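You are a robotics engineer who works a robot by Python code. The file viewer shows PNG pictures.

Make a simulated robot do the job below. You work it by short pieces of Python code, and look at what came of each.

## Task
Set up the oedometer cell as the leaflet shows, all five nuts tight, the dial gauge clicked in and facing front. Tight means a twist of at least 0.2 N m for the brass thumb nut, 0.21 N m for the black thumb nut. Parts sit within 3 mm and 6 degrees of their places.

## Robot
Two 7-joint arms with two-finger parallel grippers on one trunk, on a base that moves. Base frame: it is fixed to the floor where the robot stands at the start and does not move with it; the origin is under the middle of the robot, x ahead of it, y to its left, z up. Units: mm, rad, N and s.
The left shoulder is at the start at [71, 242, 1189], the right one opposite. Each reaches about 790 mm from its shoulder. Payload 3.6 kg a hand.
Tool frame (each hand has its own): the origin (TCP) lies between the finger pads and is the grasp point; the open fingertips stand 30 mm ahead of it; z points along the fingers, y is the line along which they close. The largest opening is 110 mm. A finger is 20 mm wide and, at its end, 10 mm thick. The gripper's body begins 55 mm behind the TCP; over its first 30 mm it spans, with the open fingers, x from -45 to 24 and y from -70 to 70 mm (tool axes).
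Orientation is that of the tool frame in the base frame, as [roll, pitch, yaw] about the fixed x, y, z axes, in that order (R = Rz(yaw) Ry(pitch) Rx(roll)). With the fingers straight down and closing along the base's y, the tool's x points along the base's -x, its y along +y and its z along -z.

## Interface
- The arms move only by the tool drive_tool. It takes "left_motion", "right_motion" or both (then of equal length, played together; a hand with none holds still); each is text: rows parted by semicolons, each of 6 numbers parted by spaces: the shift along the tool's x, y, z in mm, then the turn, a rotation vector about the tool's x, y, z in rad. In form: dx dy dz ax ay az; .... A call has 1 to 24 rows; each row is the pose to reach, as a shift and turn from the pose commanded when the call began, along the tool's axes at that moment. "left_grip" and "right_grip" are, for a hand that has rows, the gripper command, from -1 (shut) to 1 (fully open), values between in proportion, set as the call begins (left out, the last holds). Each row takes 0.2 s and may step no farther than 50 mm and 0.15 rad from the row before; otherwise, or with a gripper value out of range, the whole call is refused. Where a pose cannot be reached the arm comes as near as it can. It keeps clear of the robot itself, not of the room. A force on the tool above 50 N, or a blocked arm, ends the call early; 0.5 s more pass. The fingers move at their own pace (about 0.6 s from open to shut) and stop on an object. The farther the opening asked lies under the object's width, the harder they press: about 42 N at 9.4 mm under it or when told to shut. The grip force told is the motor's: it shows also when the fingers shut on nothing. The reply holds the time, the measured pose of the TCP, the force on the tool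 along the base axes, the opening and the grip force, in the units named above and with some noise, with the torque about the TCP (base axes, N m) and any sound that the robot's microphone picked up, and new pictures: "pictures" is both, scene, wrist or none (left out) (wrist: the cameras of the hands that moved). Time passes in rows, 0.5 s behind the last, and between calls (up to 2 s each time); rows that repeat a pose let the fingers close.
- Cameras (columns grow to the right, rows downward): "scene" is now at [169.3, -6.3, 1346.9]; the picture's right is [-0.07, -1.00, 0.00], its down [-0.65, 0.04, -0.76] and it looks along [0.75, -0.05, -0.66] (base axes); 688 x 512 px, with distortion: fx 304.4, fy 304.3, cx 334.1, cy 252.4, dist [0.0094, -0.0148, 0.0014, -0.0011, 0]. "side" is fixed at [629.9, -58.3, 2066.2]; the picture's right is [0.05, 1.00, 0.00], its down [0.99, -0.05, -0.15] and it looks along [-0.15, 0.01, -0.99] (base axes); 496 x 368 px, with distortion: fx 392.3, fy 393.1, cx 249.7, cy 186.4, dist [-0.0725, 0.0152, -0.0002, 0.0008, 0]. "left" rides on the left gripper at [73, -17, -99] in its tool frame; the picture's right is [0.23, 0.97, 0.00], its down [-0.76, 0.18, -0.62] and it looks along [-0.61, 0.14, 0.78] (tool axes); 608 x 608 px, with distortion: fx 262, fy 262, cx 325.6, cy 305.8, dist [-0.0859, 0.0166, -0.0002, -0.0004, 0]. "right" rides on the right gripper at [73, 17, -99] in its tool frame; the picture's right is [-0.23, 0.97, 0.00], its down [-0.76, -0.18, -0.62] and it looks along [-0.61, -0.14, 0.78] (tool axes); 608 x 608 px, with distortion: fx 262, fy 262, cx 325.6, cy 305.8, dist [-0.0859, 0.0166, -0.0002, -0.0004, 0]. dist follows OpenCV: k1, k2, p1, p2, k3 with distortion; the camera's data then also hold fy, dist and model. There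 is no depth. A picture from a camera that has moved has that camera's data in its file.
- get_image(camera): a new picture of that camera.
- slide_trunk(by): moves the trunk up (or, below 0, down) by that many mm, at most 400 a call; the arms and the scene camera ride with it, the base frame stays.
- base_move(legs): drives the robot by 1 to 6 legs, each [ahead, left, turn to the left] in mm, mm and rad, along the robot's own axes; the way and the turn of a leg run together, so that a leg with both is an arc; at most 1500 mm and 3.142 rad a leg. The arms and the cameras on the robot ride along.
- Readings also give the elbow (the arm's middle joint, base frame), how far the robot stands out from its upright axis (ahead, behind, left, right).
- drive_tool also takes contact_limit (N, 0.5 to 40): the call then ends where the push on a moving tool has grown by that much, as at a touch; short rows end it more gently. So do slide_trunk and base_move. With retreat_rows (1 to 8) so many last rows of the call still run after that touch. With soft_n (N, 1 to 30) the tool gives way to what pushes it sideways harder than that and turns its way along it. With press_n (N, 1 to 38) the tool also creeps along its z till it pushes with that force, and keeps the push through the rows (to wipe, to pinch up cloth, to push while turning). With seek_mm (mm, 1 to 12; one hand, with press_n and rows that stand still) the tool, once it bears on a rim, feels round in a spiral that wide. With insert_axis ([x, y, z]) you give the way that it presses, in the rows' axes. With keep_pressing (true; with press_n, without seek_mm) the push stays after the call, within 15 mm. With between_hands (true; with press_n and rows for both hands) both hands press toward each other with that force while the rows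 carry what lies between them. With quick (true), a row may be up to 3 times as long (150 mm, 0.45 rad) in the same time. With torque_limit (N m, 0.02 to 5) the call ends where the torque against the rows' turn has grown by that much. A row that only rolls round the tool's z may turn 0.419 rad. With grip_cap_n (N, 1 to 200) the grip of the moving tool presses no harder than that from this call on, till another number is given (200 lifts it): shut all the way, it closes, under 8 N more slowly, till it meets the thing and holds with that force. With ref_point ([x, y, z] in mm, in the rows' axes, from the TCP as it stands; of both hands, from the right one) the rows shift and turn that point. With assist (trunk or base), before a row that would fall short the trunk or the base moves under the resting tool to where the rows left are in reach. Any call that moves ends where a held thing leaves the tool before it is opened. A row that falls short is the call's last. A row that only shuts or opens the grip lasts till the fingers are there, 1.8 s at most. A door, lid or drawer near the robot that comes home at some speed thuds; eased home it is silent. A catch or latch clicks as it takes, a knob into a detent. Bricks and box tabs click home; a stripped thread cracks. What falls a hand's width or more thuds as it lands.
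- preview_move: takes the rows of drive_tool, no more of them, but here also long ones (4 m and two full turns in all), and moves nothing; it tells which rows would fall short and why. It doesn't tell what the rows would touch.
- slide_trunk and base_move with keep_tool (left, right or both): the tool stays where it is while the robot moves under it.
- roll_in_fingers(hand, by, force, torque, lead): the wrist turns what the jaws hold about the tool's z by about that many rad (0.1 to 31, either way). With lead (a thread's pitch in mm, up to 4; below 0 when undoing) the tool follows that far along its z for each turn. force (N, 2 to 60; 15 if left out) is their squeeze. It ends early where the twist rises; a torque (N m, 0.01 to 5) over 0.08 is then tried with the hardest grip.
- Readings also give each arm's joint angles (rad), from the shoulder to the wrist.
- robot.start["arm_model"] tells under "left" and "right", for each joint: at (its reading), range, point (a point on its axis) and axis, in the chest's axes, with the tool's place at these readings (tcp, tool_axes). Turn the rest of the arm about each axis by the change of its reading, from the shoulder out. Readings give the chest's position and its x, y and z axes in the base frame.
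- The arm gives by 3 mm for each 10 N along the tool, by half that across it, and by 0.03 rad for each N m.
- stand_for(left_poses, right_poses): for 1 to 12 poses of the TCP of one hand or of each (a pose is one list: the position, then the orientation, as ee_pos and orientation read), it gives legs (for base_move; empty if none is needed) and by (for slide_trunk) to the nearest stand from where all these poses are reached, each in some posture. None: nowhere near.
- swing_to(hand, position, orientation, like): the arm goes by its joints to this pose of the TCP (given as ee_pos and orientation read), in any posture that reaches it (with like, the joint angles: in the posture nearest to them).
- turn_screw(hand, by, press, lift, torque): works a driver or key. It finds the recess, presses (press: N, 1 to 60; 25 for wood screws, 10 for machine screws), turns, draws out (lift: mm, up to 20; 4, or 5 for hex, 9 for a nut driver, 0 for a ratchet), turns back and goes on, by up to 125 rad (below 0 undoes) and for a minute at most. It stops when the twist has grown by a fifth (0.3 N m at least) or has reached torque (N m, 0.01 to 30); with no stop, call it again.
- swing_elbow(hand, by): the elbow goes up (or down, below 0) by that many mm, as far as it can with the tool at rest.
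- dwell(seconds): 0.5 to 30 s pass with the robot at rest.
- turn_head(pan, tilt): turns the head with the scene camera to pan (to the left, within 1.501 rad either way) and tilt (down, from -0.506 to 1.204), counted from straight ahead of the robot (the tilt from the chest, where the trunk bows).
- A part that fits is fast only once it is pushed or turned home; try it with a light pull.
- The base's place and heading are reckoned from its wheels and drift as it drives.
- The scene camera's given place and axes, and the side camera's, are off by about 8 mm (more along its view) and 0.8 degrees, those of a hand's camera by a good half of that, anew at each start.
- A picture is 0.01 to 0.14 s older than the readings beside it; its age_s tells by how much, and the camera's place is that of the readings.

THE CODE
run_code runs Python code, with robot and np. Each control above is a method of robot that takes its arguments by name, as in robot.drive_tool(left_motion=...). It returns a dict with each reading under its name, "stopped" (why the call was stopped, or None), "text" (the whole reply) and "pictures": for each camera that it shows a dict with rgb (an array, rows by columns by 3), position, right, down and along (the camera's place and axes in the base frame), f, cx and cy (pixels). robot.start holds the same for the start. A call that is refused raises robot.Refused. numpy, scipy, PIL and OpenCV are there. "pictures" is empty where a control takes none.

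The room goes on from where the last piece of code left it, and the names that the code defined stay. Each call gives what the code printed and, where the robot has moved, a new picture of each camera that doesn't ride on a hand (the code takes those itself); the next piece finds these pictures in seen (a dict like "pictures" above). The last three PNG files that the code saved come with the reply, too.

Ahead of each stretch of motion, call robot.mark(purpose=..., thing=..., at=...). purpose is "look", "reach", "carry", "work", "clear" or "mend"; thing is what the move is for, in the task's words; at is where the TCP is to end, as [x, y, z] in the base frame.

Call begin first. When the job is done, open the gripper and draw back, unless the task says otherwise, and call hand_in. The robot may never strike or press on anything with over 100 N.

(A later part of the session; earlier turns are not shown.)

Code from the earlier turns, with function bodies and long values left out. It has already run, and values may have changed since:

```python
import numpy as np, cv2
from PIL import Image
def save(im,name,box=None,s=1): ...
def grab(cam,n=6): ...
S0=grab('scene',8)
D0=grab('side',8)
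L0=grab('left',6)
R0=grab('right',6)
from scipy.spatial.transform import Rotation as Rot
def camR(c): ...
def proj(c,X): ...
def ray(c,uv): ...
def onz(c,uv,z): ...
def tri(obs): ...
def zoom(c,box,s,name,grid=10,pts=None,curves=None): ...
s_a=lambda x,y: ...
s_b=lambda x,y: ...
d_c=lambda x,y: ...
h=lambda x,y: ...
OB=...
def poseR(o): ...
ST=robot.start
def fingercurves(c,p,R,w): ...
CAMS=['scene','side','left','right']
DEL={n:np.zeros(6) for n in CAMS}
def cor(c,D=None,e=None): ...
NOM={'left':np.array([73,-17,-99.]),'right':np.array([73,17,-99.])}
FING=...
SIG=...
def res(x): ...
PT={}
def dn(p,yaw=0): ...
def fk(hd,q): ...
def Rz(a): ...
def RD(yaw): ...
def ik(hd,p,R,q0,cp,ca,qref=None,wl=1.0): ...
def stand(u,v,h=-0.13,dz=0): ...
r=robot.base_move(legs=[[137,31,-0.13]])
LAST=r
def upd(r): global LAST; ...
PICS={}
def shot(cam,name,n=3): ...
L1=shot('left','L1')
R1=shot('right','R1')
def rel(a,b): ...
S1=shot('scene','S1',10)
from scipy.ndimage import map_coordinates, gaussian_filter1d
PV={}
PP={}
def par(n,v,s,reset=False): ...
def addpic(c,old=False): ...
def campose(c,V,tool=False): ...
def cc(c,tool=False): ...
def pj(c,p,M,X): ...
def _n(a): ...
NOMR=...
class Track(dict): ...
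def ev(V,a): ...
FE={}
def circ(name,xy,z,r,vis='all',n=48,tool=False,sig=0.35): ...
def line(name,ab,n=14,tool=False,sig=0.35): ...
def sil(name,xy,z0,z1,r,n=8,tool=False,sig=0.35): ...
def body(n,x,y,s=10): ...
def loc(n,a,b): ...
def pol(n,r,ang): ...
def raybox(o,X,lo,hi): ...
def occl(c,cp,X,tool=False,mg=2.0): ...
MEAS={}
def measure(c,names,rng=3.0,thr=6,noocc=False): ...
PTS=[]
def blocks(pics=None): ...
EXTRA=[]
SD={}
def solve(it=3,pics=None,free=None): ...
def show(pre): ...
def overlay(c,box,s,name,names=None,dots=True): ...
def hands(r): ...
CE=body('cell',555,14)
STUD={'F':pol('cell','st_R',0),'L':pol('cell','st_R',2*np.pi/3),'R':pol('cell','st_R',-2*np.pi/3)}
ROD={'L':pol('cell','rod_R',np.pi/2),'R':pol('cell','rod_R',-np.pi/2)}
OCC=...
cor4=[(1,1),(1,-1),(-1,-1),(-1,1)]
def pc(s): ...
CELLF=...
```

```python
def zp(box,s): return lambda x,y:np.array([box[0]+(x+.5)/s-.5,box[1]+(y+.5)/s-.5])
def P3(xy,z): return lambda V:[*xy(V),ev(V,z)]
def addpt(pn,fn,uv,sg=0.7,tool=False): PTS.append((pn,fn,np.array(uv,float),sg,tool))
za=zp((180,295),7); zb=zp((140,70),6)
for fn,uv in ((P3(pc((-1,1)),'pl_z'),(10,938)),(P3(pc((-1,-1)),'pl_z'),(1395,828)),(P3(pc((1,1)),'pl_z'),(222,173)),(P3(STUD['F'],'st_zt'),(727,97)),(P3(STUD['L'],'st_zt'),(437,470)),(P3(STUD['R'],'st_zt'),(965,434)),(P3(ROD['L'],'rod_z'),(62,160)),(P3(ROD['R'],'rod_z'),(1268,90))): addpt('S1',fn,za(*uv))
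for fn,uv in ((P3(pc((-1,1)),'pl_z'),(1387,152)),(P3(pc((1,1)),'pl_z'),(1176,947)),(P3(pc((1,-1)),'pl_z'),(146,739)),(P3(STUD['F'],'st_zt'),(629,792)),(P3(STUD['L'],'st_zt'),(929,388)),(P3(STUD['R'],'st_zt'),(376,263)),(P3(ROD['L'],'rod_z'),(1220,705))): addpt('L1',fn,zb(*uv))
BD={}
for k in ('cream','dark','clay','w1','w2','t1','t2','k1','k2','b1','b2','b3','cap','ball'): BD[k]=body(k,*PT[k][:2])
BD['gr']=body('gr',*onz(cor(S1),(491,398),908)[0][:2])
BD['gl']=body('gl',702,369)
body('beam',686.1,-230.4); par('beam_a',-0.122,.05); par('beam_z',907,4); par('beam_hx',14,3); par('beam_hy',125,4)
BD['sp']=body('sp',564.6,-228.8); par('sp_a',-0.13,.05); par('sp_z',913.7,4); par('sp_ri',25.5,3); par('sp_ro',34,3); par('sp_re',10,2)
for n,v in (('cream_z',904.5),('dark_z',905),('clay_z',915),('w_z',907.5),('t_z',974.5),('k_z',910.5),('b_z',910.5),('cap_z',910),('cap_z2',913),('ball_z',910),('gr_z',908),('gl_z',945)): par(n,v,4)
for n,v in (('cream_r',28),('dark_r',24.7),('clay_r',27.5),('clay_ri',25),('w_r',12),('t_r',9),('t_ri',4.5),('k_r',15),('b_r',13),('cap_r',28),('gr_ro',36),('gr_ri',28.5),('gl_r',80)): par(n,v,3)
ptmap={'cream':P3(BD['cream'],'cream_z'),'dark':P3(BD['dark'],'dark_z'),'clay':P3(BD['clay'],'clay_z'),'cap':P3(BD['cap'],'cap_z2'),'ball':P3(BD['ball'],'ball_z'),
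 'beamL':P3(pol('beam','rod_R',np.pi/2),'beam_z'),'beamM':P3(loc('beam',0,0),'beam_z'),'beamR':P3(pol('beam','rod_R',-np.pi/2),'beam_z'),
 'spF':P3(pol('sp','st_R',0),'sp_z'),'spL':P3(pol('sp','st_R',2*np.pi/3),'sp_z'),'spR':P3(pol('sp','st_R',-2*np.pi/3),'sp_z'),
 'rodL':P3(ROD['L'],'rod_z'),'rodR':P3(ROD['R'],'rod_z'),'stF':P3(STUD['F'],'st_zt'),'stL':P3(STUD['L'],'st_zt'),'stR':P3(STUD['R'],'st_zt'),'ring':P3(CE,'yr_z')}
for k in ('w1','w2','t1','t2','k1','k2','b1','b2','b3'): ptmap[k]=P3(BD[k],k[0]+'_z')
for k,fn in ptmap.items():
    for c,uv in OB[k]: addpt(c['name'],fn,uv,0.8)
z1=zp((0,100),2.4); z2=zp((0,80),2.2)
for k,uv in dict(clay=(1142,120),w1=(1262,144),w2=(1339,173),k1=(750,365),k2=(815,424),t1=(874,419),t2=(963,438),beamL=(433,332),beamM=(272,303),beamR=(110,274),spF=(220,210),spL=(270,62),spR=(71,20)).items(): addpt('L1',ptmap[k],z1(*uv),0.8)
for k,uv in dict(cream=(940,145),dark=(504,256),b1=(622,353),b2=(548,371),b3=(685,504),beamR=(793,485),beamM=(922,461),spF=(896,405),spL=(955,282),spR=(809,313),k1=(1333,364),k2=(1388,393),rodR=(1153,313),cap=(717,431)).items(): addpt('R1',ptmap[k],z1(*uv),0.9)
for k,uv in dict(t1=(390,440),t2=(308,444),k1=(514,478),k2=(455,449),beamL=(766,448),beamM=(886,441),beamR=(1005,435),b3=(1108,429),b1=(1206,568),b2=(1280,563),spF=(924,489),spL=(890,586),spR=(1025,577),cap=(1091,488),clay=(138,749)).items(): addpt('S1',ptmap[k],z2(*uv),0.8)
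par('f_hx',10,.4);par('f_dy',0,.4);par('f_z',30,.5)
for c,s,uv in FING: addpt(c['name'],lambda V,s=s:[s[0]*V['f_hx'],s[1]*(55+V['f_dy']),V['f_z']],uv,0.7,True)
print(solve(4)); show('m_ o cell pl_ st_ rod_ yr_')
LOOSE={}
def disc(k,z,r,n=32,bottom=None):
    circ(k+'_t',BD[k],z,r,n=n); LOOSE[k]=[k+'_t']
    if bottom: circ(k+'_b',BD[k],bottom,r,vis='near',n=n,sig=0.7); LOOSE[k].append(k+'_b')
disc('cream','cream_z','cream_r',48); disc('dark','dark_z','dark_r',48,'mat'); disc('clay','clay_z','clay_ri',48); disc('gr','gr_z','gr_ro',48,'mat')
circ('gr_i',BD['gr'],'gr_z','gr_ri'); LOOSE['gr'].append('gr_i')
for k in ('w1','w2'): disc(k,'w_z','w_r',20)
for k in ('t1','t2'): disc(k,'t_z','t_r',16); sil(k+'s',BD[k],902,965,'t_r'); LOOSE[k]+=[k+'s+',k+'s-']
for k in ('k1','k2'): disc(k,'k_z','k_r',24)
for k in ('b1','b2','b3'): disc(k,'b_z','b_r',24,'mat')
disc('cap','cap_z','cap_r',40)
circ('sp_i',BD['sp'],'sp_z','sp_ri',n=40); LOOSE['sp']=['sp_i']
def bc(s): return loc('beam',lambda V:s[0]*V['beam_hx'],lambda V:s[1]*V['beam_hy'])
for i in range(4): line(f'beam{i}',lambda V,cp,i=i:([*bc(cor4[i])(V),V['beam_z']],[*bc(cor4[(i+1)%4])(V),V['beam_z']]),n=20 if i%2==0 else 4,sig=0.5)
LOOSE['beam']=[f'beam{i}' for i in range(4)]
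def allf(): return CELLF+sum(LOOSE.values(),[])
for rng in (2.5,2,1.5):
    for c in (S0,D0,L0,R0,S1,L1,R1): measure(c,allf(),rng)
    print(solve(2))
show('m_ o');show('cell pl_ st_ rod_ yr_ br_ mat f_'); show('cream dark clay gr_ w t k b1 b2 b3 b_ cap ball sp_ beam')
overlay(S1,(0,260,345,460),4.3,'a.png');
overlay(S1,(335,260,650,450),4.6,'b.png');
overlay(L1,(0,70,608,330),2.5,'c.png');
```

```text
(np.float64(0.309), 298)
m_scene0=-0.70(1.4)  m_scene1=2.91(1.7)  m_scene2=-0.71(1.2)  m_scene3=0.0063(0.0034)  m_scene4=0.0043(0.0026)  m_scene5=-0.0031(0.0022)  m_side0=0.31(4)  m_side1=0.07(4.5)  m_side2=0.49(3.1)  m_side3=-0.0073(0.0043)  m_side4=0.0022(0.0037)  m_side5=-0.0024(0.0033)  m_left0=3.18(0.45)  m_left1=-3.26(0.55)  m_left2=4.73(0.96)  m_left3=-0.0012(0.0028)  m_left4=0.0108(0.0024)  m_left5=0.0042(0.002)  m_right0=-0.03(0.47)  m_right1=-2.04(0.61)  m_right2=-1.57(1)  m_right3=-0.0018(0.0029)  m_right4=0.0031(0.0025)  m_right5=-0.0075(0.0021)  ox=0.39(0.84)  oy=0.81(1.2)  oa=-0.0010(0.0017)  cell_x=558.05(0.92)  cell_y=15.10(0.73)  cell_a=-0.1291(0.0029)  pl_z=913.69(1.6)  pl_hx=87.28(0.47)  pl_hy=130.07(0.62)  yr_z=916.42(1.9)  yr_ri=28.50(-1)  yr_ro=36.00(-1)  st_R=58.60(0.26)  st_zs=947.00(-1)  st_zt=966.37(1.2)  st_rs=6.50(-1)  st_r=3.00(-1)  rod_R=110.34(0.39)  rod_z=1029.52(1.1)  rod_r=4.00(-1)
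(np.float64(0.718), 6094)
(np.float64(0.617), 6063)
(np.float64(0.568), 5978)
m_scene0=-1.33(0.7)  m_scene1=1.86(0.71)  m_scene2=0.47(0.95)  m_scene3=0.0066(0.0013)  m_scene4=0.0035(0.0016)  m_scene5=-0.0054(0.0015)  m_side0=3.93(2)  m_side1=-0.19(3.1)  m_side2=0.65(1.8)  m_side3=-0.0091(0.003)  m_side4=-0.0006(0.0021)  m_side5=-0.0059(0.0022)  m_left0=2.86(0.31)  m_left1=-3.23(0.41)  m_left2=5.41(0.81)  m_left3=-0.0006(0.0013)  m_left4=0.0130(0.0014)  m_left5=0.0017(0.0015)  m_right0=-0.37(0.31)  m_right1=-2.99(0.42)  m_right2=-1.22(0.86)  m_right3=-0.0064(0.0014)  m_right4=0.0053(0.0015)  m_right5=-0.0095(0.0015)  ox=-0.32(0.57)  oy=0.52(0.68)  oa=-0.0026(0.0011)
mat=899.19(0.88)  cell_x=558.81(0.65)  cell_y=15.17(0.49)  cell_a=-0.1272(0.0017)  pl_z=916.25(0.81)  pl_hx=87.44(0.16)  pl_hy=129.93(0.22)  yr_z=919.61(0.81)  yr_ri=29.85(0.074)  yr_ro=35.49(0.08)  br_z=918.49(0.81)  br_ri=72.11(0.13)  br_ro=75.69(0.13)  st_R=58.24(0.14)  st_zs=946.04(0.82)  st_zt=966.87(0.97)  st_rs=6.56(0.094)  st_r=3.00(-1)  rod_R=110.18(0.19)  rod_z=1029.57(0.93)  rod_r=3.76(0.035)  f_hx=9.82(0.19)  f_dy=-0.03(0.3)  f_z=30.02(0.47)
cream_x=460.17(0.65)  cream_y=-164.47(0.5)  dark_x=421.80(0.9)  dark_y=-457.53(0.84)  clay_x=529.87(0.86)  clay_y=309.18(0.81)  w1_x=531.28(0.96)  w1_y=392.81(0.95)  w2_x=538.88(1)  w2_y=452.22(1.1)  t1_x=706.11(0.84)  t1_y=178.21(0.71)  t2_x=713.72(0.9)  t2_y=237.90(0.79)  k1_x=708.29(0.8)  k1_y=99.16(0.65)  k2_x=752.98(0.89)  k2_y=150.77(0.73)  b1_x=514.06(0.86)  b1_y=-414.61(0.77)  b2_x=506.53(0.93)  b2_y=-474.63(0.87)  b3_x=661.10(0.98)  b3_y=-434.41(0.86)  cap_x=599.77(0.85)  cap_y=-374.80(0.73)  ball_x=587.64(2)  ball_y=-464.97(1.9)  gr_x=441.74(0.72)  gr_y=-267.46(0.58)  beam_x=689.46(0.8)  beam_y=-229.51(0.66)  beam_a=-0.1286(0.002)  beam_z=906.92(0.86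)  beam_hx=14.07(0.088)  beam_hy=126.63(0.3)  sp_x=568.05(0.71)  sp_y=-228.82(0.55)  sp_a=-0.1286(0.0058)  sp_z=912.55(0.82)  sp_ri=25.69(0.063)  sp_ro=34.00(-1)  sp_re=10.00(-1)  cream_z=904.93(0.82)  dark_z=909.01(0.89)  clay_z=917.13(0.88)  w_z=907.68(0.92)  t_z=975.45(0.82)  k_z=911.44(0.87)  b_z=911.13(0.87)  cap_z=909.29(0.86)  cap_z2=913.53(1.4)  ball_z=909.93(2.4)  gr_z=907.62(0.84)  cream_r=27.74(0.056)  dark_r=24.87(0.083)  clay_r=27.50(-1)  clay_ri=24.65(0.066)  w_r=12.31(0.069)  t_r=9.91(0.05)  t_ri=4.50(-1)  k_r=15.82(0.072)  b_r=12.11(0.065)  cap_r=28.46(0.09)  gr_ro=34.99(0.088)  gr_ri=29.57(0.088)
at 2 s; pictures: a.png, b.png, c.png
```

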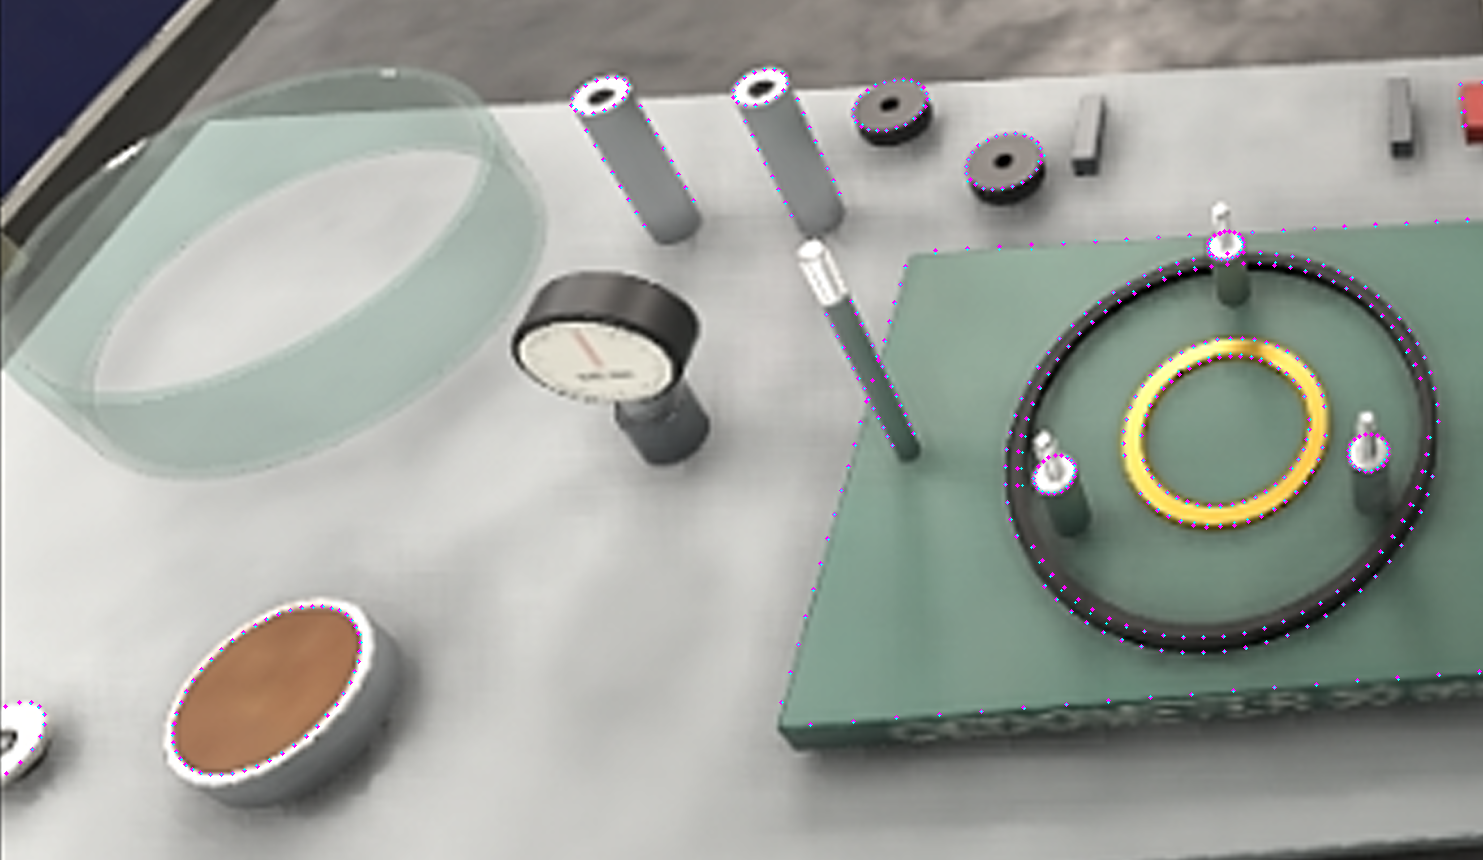

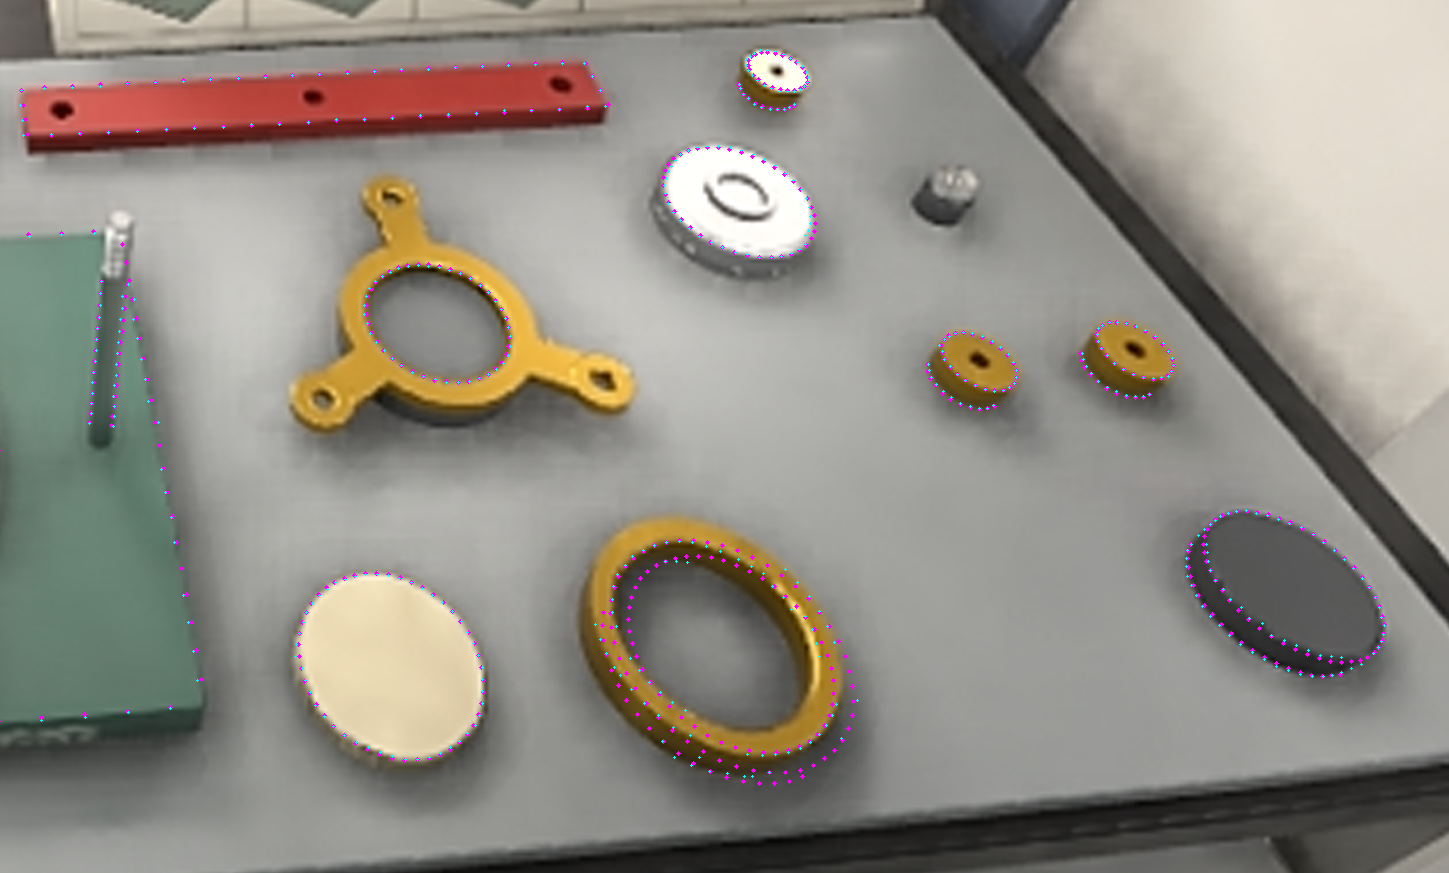

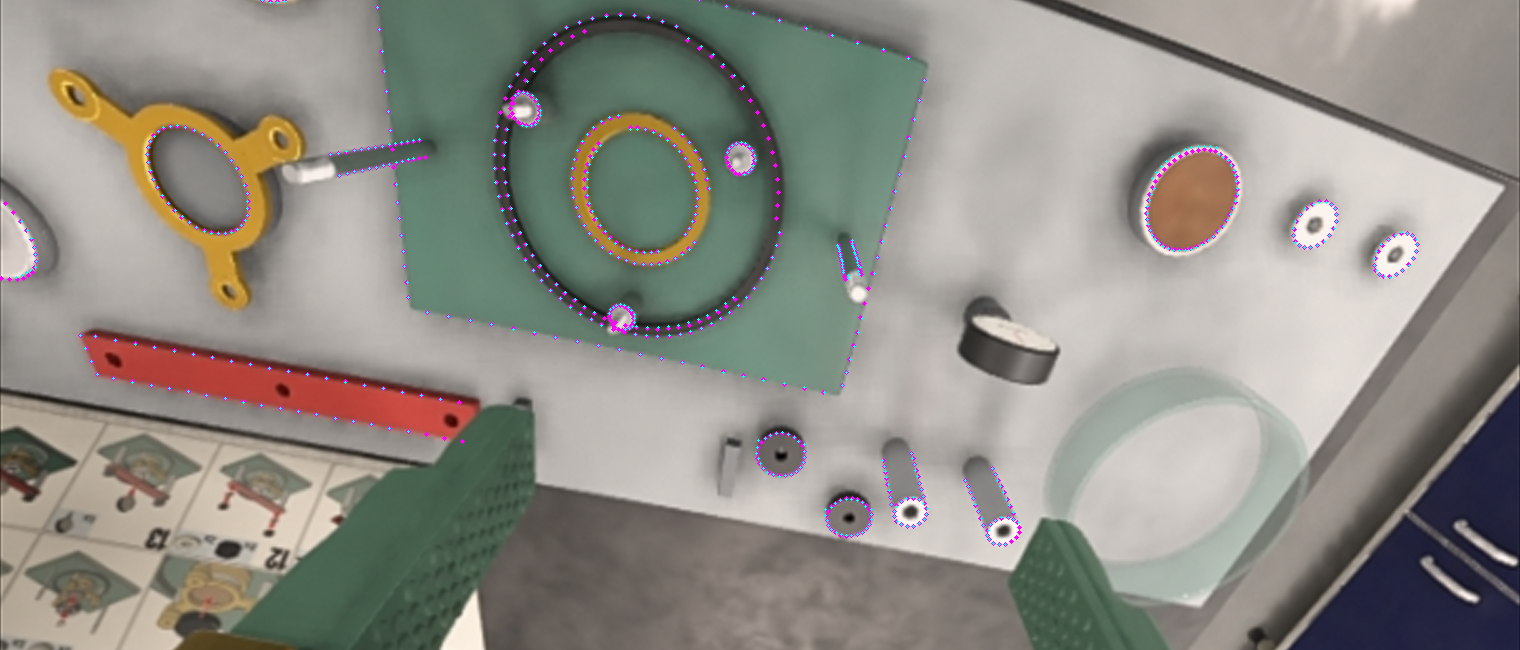

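```python
X,e=tri([(cc(S1),(490.5,398)),(cc(R1),(326,176)),(cc(D0),(177.2,183.2)),(cc(R0),h(520,381))]); print(X,e)
par('gr_x',X[0],5,True);par('gr_y',X[1],5,True);par('gr_z',X[2],3,True);par('gr_ro',36,3,True);par('gr_ri',28.5,3,True)
for nm,uv in (('S1',(306,431)),): pass
print('mat pts',tri([(cc(S1),z2(1473,751)),(cc(R1),z1(406,204)),(cc(R0),h(290,357)),(cc(S0),s_b(1408,793))]))
print(tri([(cc(L1),z1(1447,104)),(cc(L0),h(812,412)),(cc(D0),d_c(1401,160))]))
PV['br_z']=PV['pl_z']+4; PV['br_ri']=71.5; PV['br_ro']=76
for rng in (2.5,2,1.5,1.5):
    for c in (S0,D0,L0,R0,S1,L1,R1): measure(c,allf(),rng)
    print(solve(2))
show('m_ o');show('cell pl_ st_ rod_ yr_ br_ mat f_'); show('cream dark clay gr_ w t k b1 b2 b3 b_ cap ball sp_ beam')
overlay(S1,(225,300,530,440),5,'a.png');
overlay(R1,(285,120,608,250),4.6,'b.png');
```

```text
[ 446.40605408 -264.23840297  907.28764085] [[-1.4, 0.0], [-0.9, -0.1], [-0.3, -0.4], [0.5, 0.6]]
mat pts (array([ 366.43644232, -506.75477691,  894.3408844 ]), [[-0.7, -0.7], [-0.9, -1.0], [0.3, 0.9], [-0.0, 0.6]])
(array([493.97458749, 510.91353947, 890.48356771]), [[-1.2, -0.3], [0.3, 0.6], [0.2, -0.2]])
(np.float64(0.559), 6216)
(np.float64(0.529), 6216)
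(np.float64(0.511), 6190)
(np.float64(0.508), 6186)
m_scene0=-1.15(0.7)  m_scene1=1.76(0.7)  m_scene2=0.46(0.95)  m_scene3=0.0061(0.0013)  m_scene4=0.0032(0.0016)  m_scene5=-0.0043(0.0015)  m_side0=3.76(1.9)  m_side1=-2.04(3.1)  m_side2=0.55(1.8)  m_side3=-0.0108(0.003)  m_side4=-0.0005(0.0021)  m_side5=-0.0062(0.0022)  m_left0=2.81(0.31)  m_left1=-3.26(0.41)  m_left2=5.25(0.81)  m_left3=-0.0008(0.0013)  m_left4=0.0132(0.0014)  m_left5=0.0024(0.0015)  m_right0=-0.28(0.31)  m_right1=-2.73(0.42)  m_right2=-1.47(0.85)  m_right3=-0.0052(0.0014)  m_right4=0.0048(0.0015)  m_right5=-0.0092(0.0015)  ox=-0.31(0.57)  oy=0.62(0.67)  oa=-0.0027(0.0011)
mat=896.30(0.84)  cell_x=558.65(0.64)  cell_y=15.31(0.49)  cell_a=-0.1280(0.0017)  pl_z=916.39(0.79)  pl_hx=87.44(0.16)  pl_hy=129.91(0.22)  yr_z=919.60(0.8)  yr_ri=29.84(0.073)  yr_ro=35.50(0.079)  br_z=918.54(0.8)  br_ri=72.23(0.13)  br_ro=75.70(0.13)  st_R=58.24(0.14)  st_zs=946.07(0.81)  st_zt=966.94(0.97)  st_rs=6.56(0.094)  st_r=3.00(-1)  rod_R=110.17(0.19)  rod_z=1029.63(0.92)  rod_r=3.76(0.035)  f_hx=9.83(0.19)  f_dy=0.03(0.3)  f_z=29.99(0.47)
cream_x=459.94(0.65)  cream_y=-164.29(0.49)  dark_x=422.10(0.9)  dark_y=-458.71(0.83)  clay_x=530.54(0.85)  clay_y=310.23(0.8)  w1_x=531.26(0.95)  w1_y=392.85(0.94)  w2_x=538.90(1)  w2_y=452.25(1.1)  t1_x=706.08(0.84)  t1_y=178.27(0.71)  t2_x=713.77(0.9)  t2_y=237.99(0.78)  k1_x=708.31(0.8)  k1_y=99.24(0.65)  k2_x=753.07(0.88)  k2_y=150.85(0.73)  b1_x=514.48(0.86)  b1_y=-415.54(0.77)  b2_x=506.85(0.92)  b2_y=-475.74(0.86)  b3_x=661.92(0.97)  b3_y=-435.39(0.86)  cap_x=599.63(0.84)  cap_y=-374.96(0.73)  ball_x=587.68(2)  ball_y=-465.24(1.9)  gr_x=446.93(0.7)  gr_y=-263.87(0.56)  beam_x=689.51(0.79)  beam_y=-229.62(0.66)  beam_a=-0.1293(0.002)  beam_z=906.32(0.85)  beam_hx=14.08(0.088)  beam_hy=126.77(0.3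)  sp_x=567.82(0.7)  sp_y=-228.76(0.55)  sp_a=-0.1291(0.0058)  sp_z=912.33(0.81)  sp_ri=25.70(0.062)  sp_ro=34.00(-1)  sp_re=10.00(-1)  cream_z=904.82(0.81)  dark_z=907.46(0.86)  clay_z=916.51(0.86)  w_z=908.12(0.9)  t_z=975.55(0.81)  k_z=911.29(0.85)  b_z=909.39(0.85)  cap_z=908.74(0.84)  cap_z2=912.92(1.4)  ball_z=909.32(2.4)  gr_z=909.77(0.81)  cream_r=27.74(0.056)  dark_r=24.63(0.08)  clay_r=27.50(-1)  clay_ri=24.48(0.064)  w_r=12.30(0.069)  t_r=9.92(0.05)  t_ri=4.50(-1)  k_r=15.83(0.072)  b_r=12.09(0.065)  cap_r=28.45(0.09)  gr_ro=36.10(0.071)  gr_ri=29.01(0.064)
at 2 s; pictures: a.png, b.png
```

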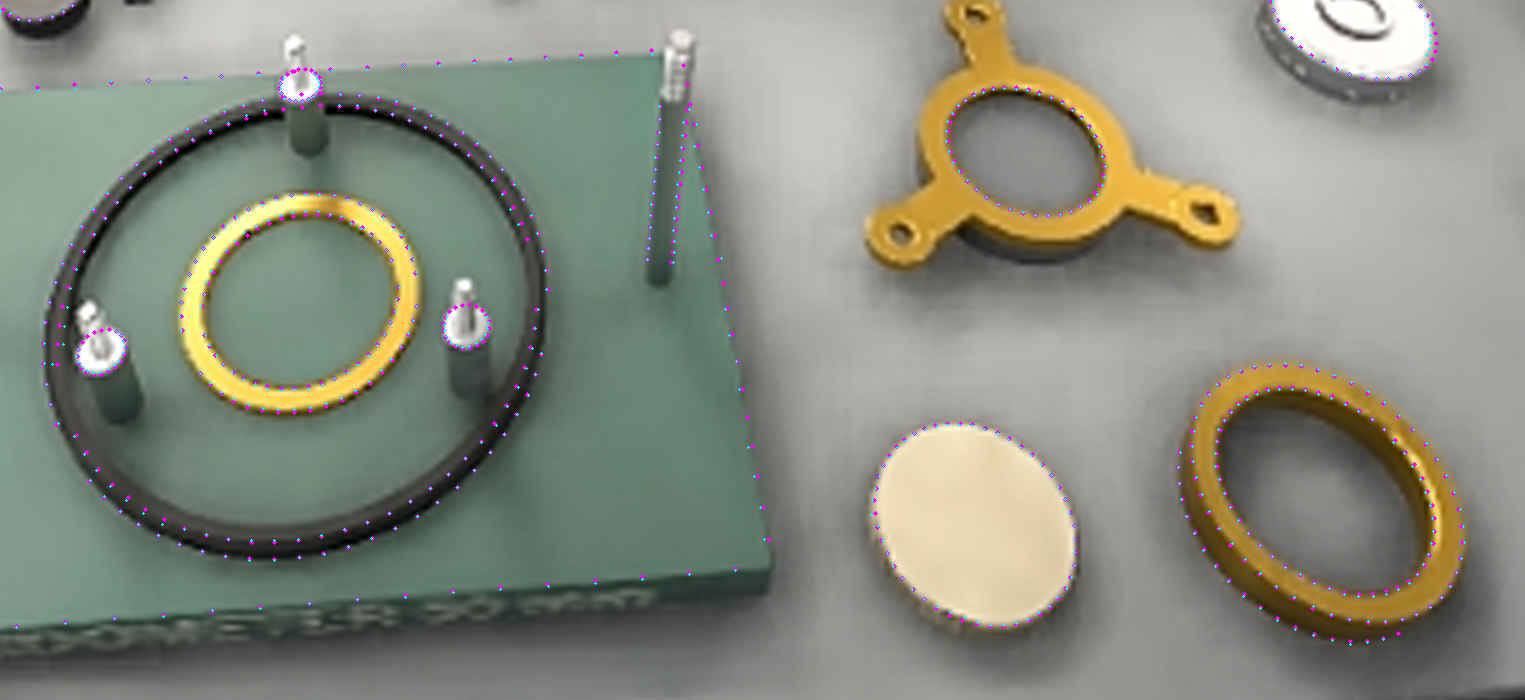

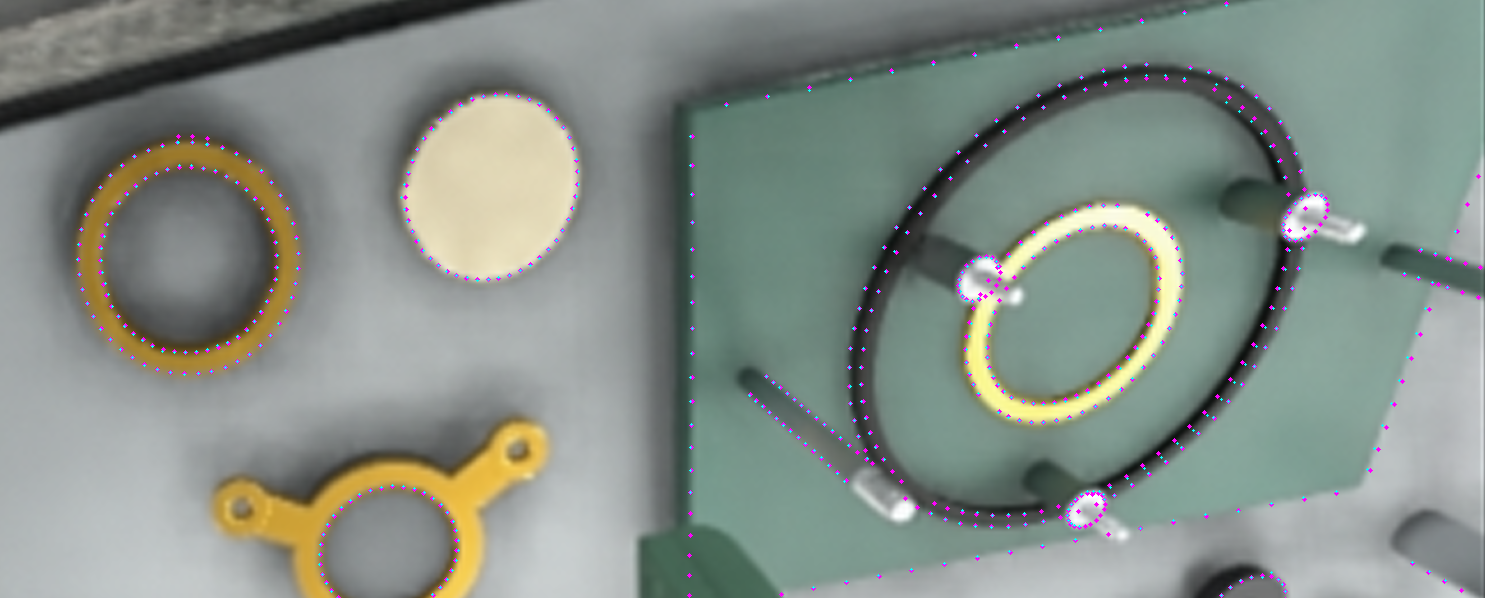

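```python
from scipy.spatial.transform import Slerp
CMD={}
def campose_tool(c):
    R=camR(c).T@NOMR[c['cam']]; return c['position']-R@NOM[c['cam']],R
def meanR(Rs): return Rot.from_matrix(np.array(Rs)).mean().as_matrix()
for hd,c in (('left',L1),('right',R1)):
    p2,R2=campose_tool(c); CMD[hd]=((c['tp']+p2)/2,RD(-0.1375))
    print(hd,c['tp'],p2.round(1),Rot.from_matrix(R2).as_euler('xyz').round(4))
def G(w): return float(np.clip(w/55-1,-1,1))
def dense(p0,R0,wps,blend=40):
    P=[np.array(p0,float)]+[np.array(w[0],float) for w in wps]
    Rs=[R0]+[(w[1] if np.ndim(w[1])==2 else RD(w[1])) if w[1] is not None else None for w in wps]
    pts=[P[0]]; knot=[0]
    for i in range(1,len(P)):
        if i<len(P)-1:
            a=P[i]-P[i-1]; b=P[i+1]-P[i]; la,lb=np.linalg.norm(a),np.linalg.norm(b)
            bl=wps[i-1][2] if len(wps[i-1])>2 else blend
            A=P[i]-a/la*min(bl,la*(0.9 if i==1 else 0.5)); B=P[i]+b/lb*min(bl,lb*(0.9 if i==len(P)-2 else 0.5))
            pts+=list(np.linspace(pts[-1],A,30)[1:]); t=np.linspace(0,1,21)[1:,None]
            pts+=list((1-t)**2*A+2*t*(1-t)*P[i]+t**2*B); knot.append(len(pts)-11)
        else: pts+=list(np.linspace(pts[-1],P[i],30)[1:]); knot.append(len(pts)-1)
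    pts=np.array(pts); s=np.r_[0,np.cumsum(np.linalg.norm(np.diff(pts,axis=0),axis=1)+1e-4)]
    ks=[s[k] for k,R in zip(knot,Rs) if R is not None]; RR=Slerp(ks,Rot.from_matrix(np.array([R for R in Rs if R is not None])))(s)
    return pts,RR
def plan(hd,wps,n=None,v=46,w=0.135,blend=40):
    p0,R0=CMD[hd]; pts,RR=dense(p0,R0,wps,blend)
    ds=np.maximum(np.linalg.norm(np.diff(pts,axis=0),axis=1)/v,(RR[:-1].inv()*RR[1:]).magnitude()/w)+1e-7
    s=np.r_[0,np.cumsum(ds)]; L=s[-1]
    N=n or max(1,int(np.ceil(L+min(L,1.6))))
    ta=min(N/2,max(N-L,0.01),3.0); t=np.arange(1,N+1,dtype=float); vm=L/(N-ta)
    u=np.where(t<ta,0.5*vm*t**2/ta,np.where(t>N-ta,L-0.5*vm*(N-t)**2/ta,vm*(t-ta/2))); u=np.clip(u,0,L)
    P=np.c_[[np.interp(u,s,pts[:,k]) for k in range(3)]].T; Rr=Slerp(s,RR)(u).as_matrix()
    return list(zip(P,Rr))
def rows(hd,poses):
    p0,R0=CMD[hd]
    return '; '.join(' '.join(f'{x:.4f}' for x in np.r_[(p-p0)@R0,Rot.from_matrix(R0.T@R).as_rotvec()]) for p,R in poses)
def tilt(R):
    return (Rot.from_matrix(R@RD(0).T).as_euler('xyz')).round(4)
def brief(r,hds):
    for hd in hds:
        print(f"{hd}: t={r['t']} p={r[hd+'_ee_pos']} cmd={CMD[hd][0].round(1)} rpy={tilt(poseR(r[hd+'_orientation']))} F={r[hd+'_force']} T={r[hd+'_wrist_torque']} w={r[hd+'_grip_width']} gf={r[hd+'_finger_force']} q={r[hd+'_joint angles']}")
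    known=('t:','left_','right_','trunk travel','robot x','stands out','chest ','head pan')
    ex=[l for l in r['text'].split('\n') if not l.startswith(known) or 'mean' in l]
    if ex or r['stopped']: print('  >>',r['stopped'],ex)
def drive(left=None,right=None,lw=None,rw=None,hold=0,preview=False,v=46,w=0.135,blend=40,n=None,**kw):
    W={k:x for k,x in (('left',left),('right',right)) if x is not None}
    PL={k:plan(k,x,n=n,v=v,w=w,blend=blend) for k,x in W.items()}; N=max(len(x) for x in PL.values())
    PL={k:(x if len(x)==N else plan(k,W[k],n=N,v=v,w=w,blend=blend)) for k,x in PL.items()}
    PL={k:x+[x[-1]]*hold for k,x in PL.items()}
    a={k+'_motion':rows(k,x) for k,x in PL.items()}
    if preview: r=robot.preview_move(**a); print(N,r['text']); return r
    return send(PL,lw,rw,**kw)
def send(PL,lw=None,rw=None,**kw):
    a={k+'_motion':rows(k,x) for k,x in PL.items()}
    if lw is not None: a['left_grip']=G(lw)
    if rw is not None: a['right_grip']=G(rw)
    r=upd(robot.drive_tool(**a,**kw))
    for k,x in PL.items():
        if r['stopped'] or 'press_n' in kw or 'soft_n' in kw:
            pm=np.array(r[k+'_ee_pos']); P=np.array([CMD[k][0]]+[p for p,_ in x]); 
            pts=np.vstack([np.linspace(P[i],P[i+1],20) for i in range(len(P)-1)]); j=np.argmin(np.linalg.norm(pts-pm,axis=1))
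            CMD[k]=(pts[j] if np.linalg.norm(pts[j]-pm)<2.5 else pm,x[min(j//20,len(x)-1)][1])
        else: CMD[k]=x[-1]
    brief(r,PL); return r
def grip(hd,w_,n=1,**kw):
    return send({hd:[CMD[hd]]*n},**{('lw' if hd=='left' else 'rw'):w_},**kw)
def snap(cam,name,n=2,**kw):
    c=shot(cam,name,n); c['hands']=hands(LAST); c.update(kw); addpic(c); return c
def XY(k): return np.array([PV[k+'_x'],PV[k+'_y']])
YA=PV['cell_a']
wl=[([*XY('clay'),1040],YA)]
wr=[([*XY('cream'),1020],YA),([*XY('cream'),975],YA)]
wl=[([PV['clay_x'],PV['clay_y'],1130],YA),([*XY('clay'),1000],YA)]
drive(left=wl,right=wr,blend=90,preview=True)
```

```text
left [ 581.6  100.3 1215. ] [ 580.3  101.8 1215.2] [-3.1402e+00  4.0000e-04  3.0049e+00]
right [ 435.1 -259.3 1234.2] [ 435.5 -258.4 1235.9] [ 3.1414e+00 -1.4000e-03  3.0049e+00]
10 every row is in reach
at 2 s; pictures: scene, side
```

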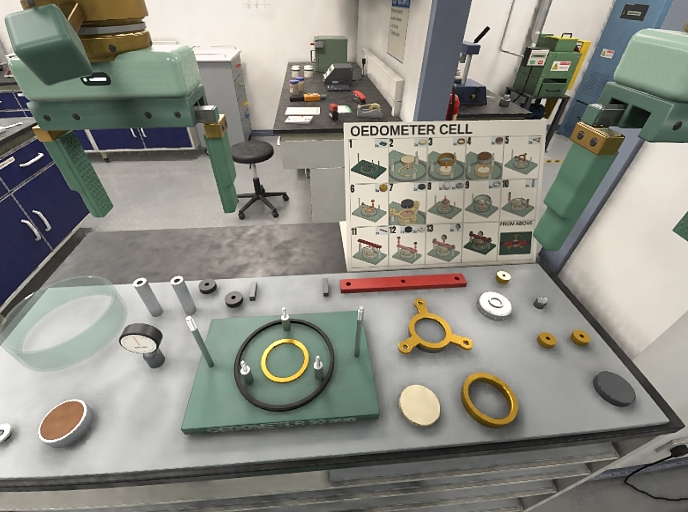

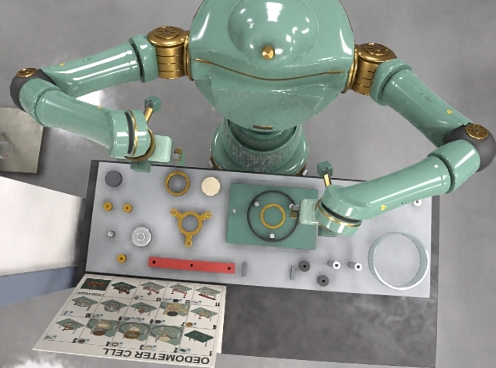

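```python
robot.mark(purpose='reach',thing='cream porous stone',at=[*XY('cream'),931])
r=drive(left=wl,right=wr,blend=90,lw=72,rw=70,pictures='wrist')
for hd in ('left','right'):
    c=r['pictures'][hd]; c['cam']=hd; p,R=campose_tool(c); print(hd,p.round(1),tilt(R))
R2=snap('right','R2'); L2=snap('left','L2'); S2=snap('scene','S2')
for c in (L2,R2): p,R=campose_tool(c); print(p.round(1),tilt(R))
overlay(R2,(0,0,608,400),2.5,'a.png',allf());
overlay(L2,(0,0,608,400),2.5,'b.png',allf());
```

```text
left: t=4.8 p=[529.5, 310.9, 998.9] cmd=[ 530.5  310.2 1000. ] rpy=[-0.0026  0.     -0.1296] F=[-0.5, -0.8, -1.3] T=[0.0, -0.02, 0.0] w=72.2 gf=0.1 q=[1.991, 1.41, -1.874, 2.306, 2.166, -1.838, 1.477]
right: t=4.8 p=[462.2, -163.3, 977.1] cmd=[ 459.9 -164.3  975. ] rpy=[ 0.0016  0.001  -0.1296] F=[-1.2, -0.1, 0.2] T=[0.0, -0.02, 0.0] w=69.9 gf=0.1 q=[1.698, 0.726, -1.646, 2.309, -2.215, 1.834, -2.145]
  >> None ["left joints allow a turn about the tool's z of: [4.538, -1.571]", "right joints allow a turn about the tool's z of: [5.585, -1.047]"]
left [529.5 312.9 997.9] [-0.0006  0.0012 -0.1299]
right [ 461.2 -162.7  976.1] [-0.0003  0.     -0.1277]
[529.5 312.9 997.9] [-0.0006  0.0012 -0.1299]
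[ 461.2 -162.7  976.1] [-0.0003  0.     -0.1277]
at 5 s; pictures: scene, side, a.png, b.png
```

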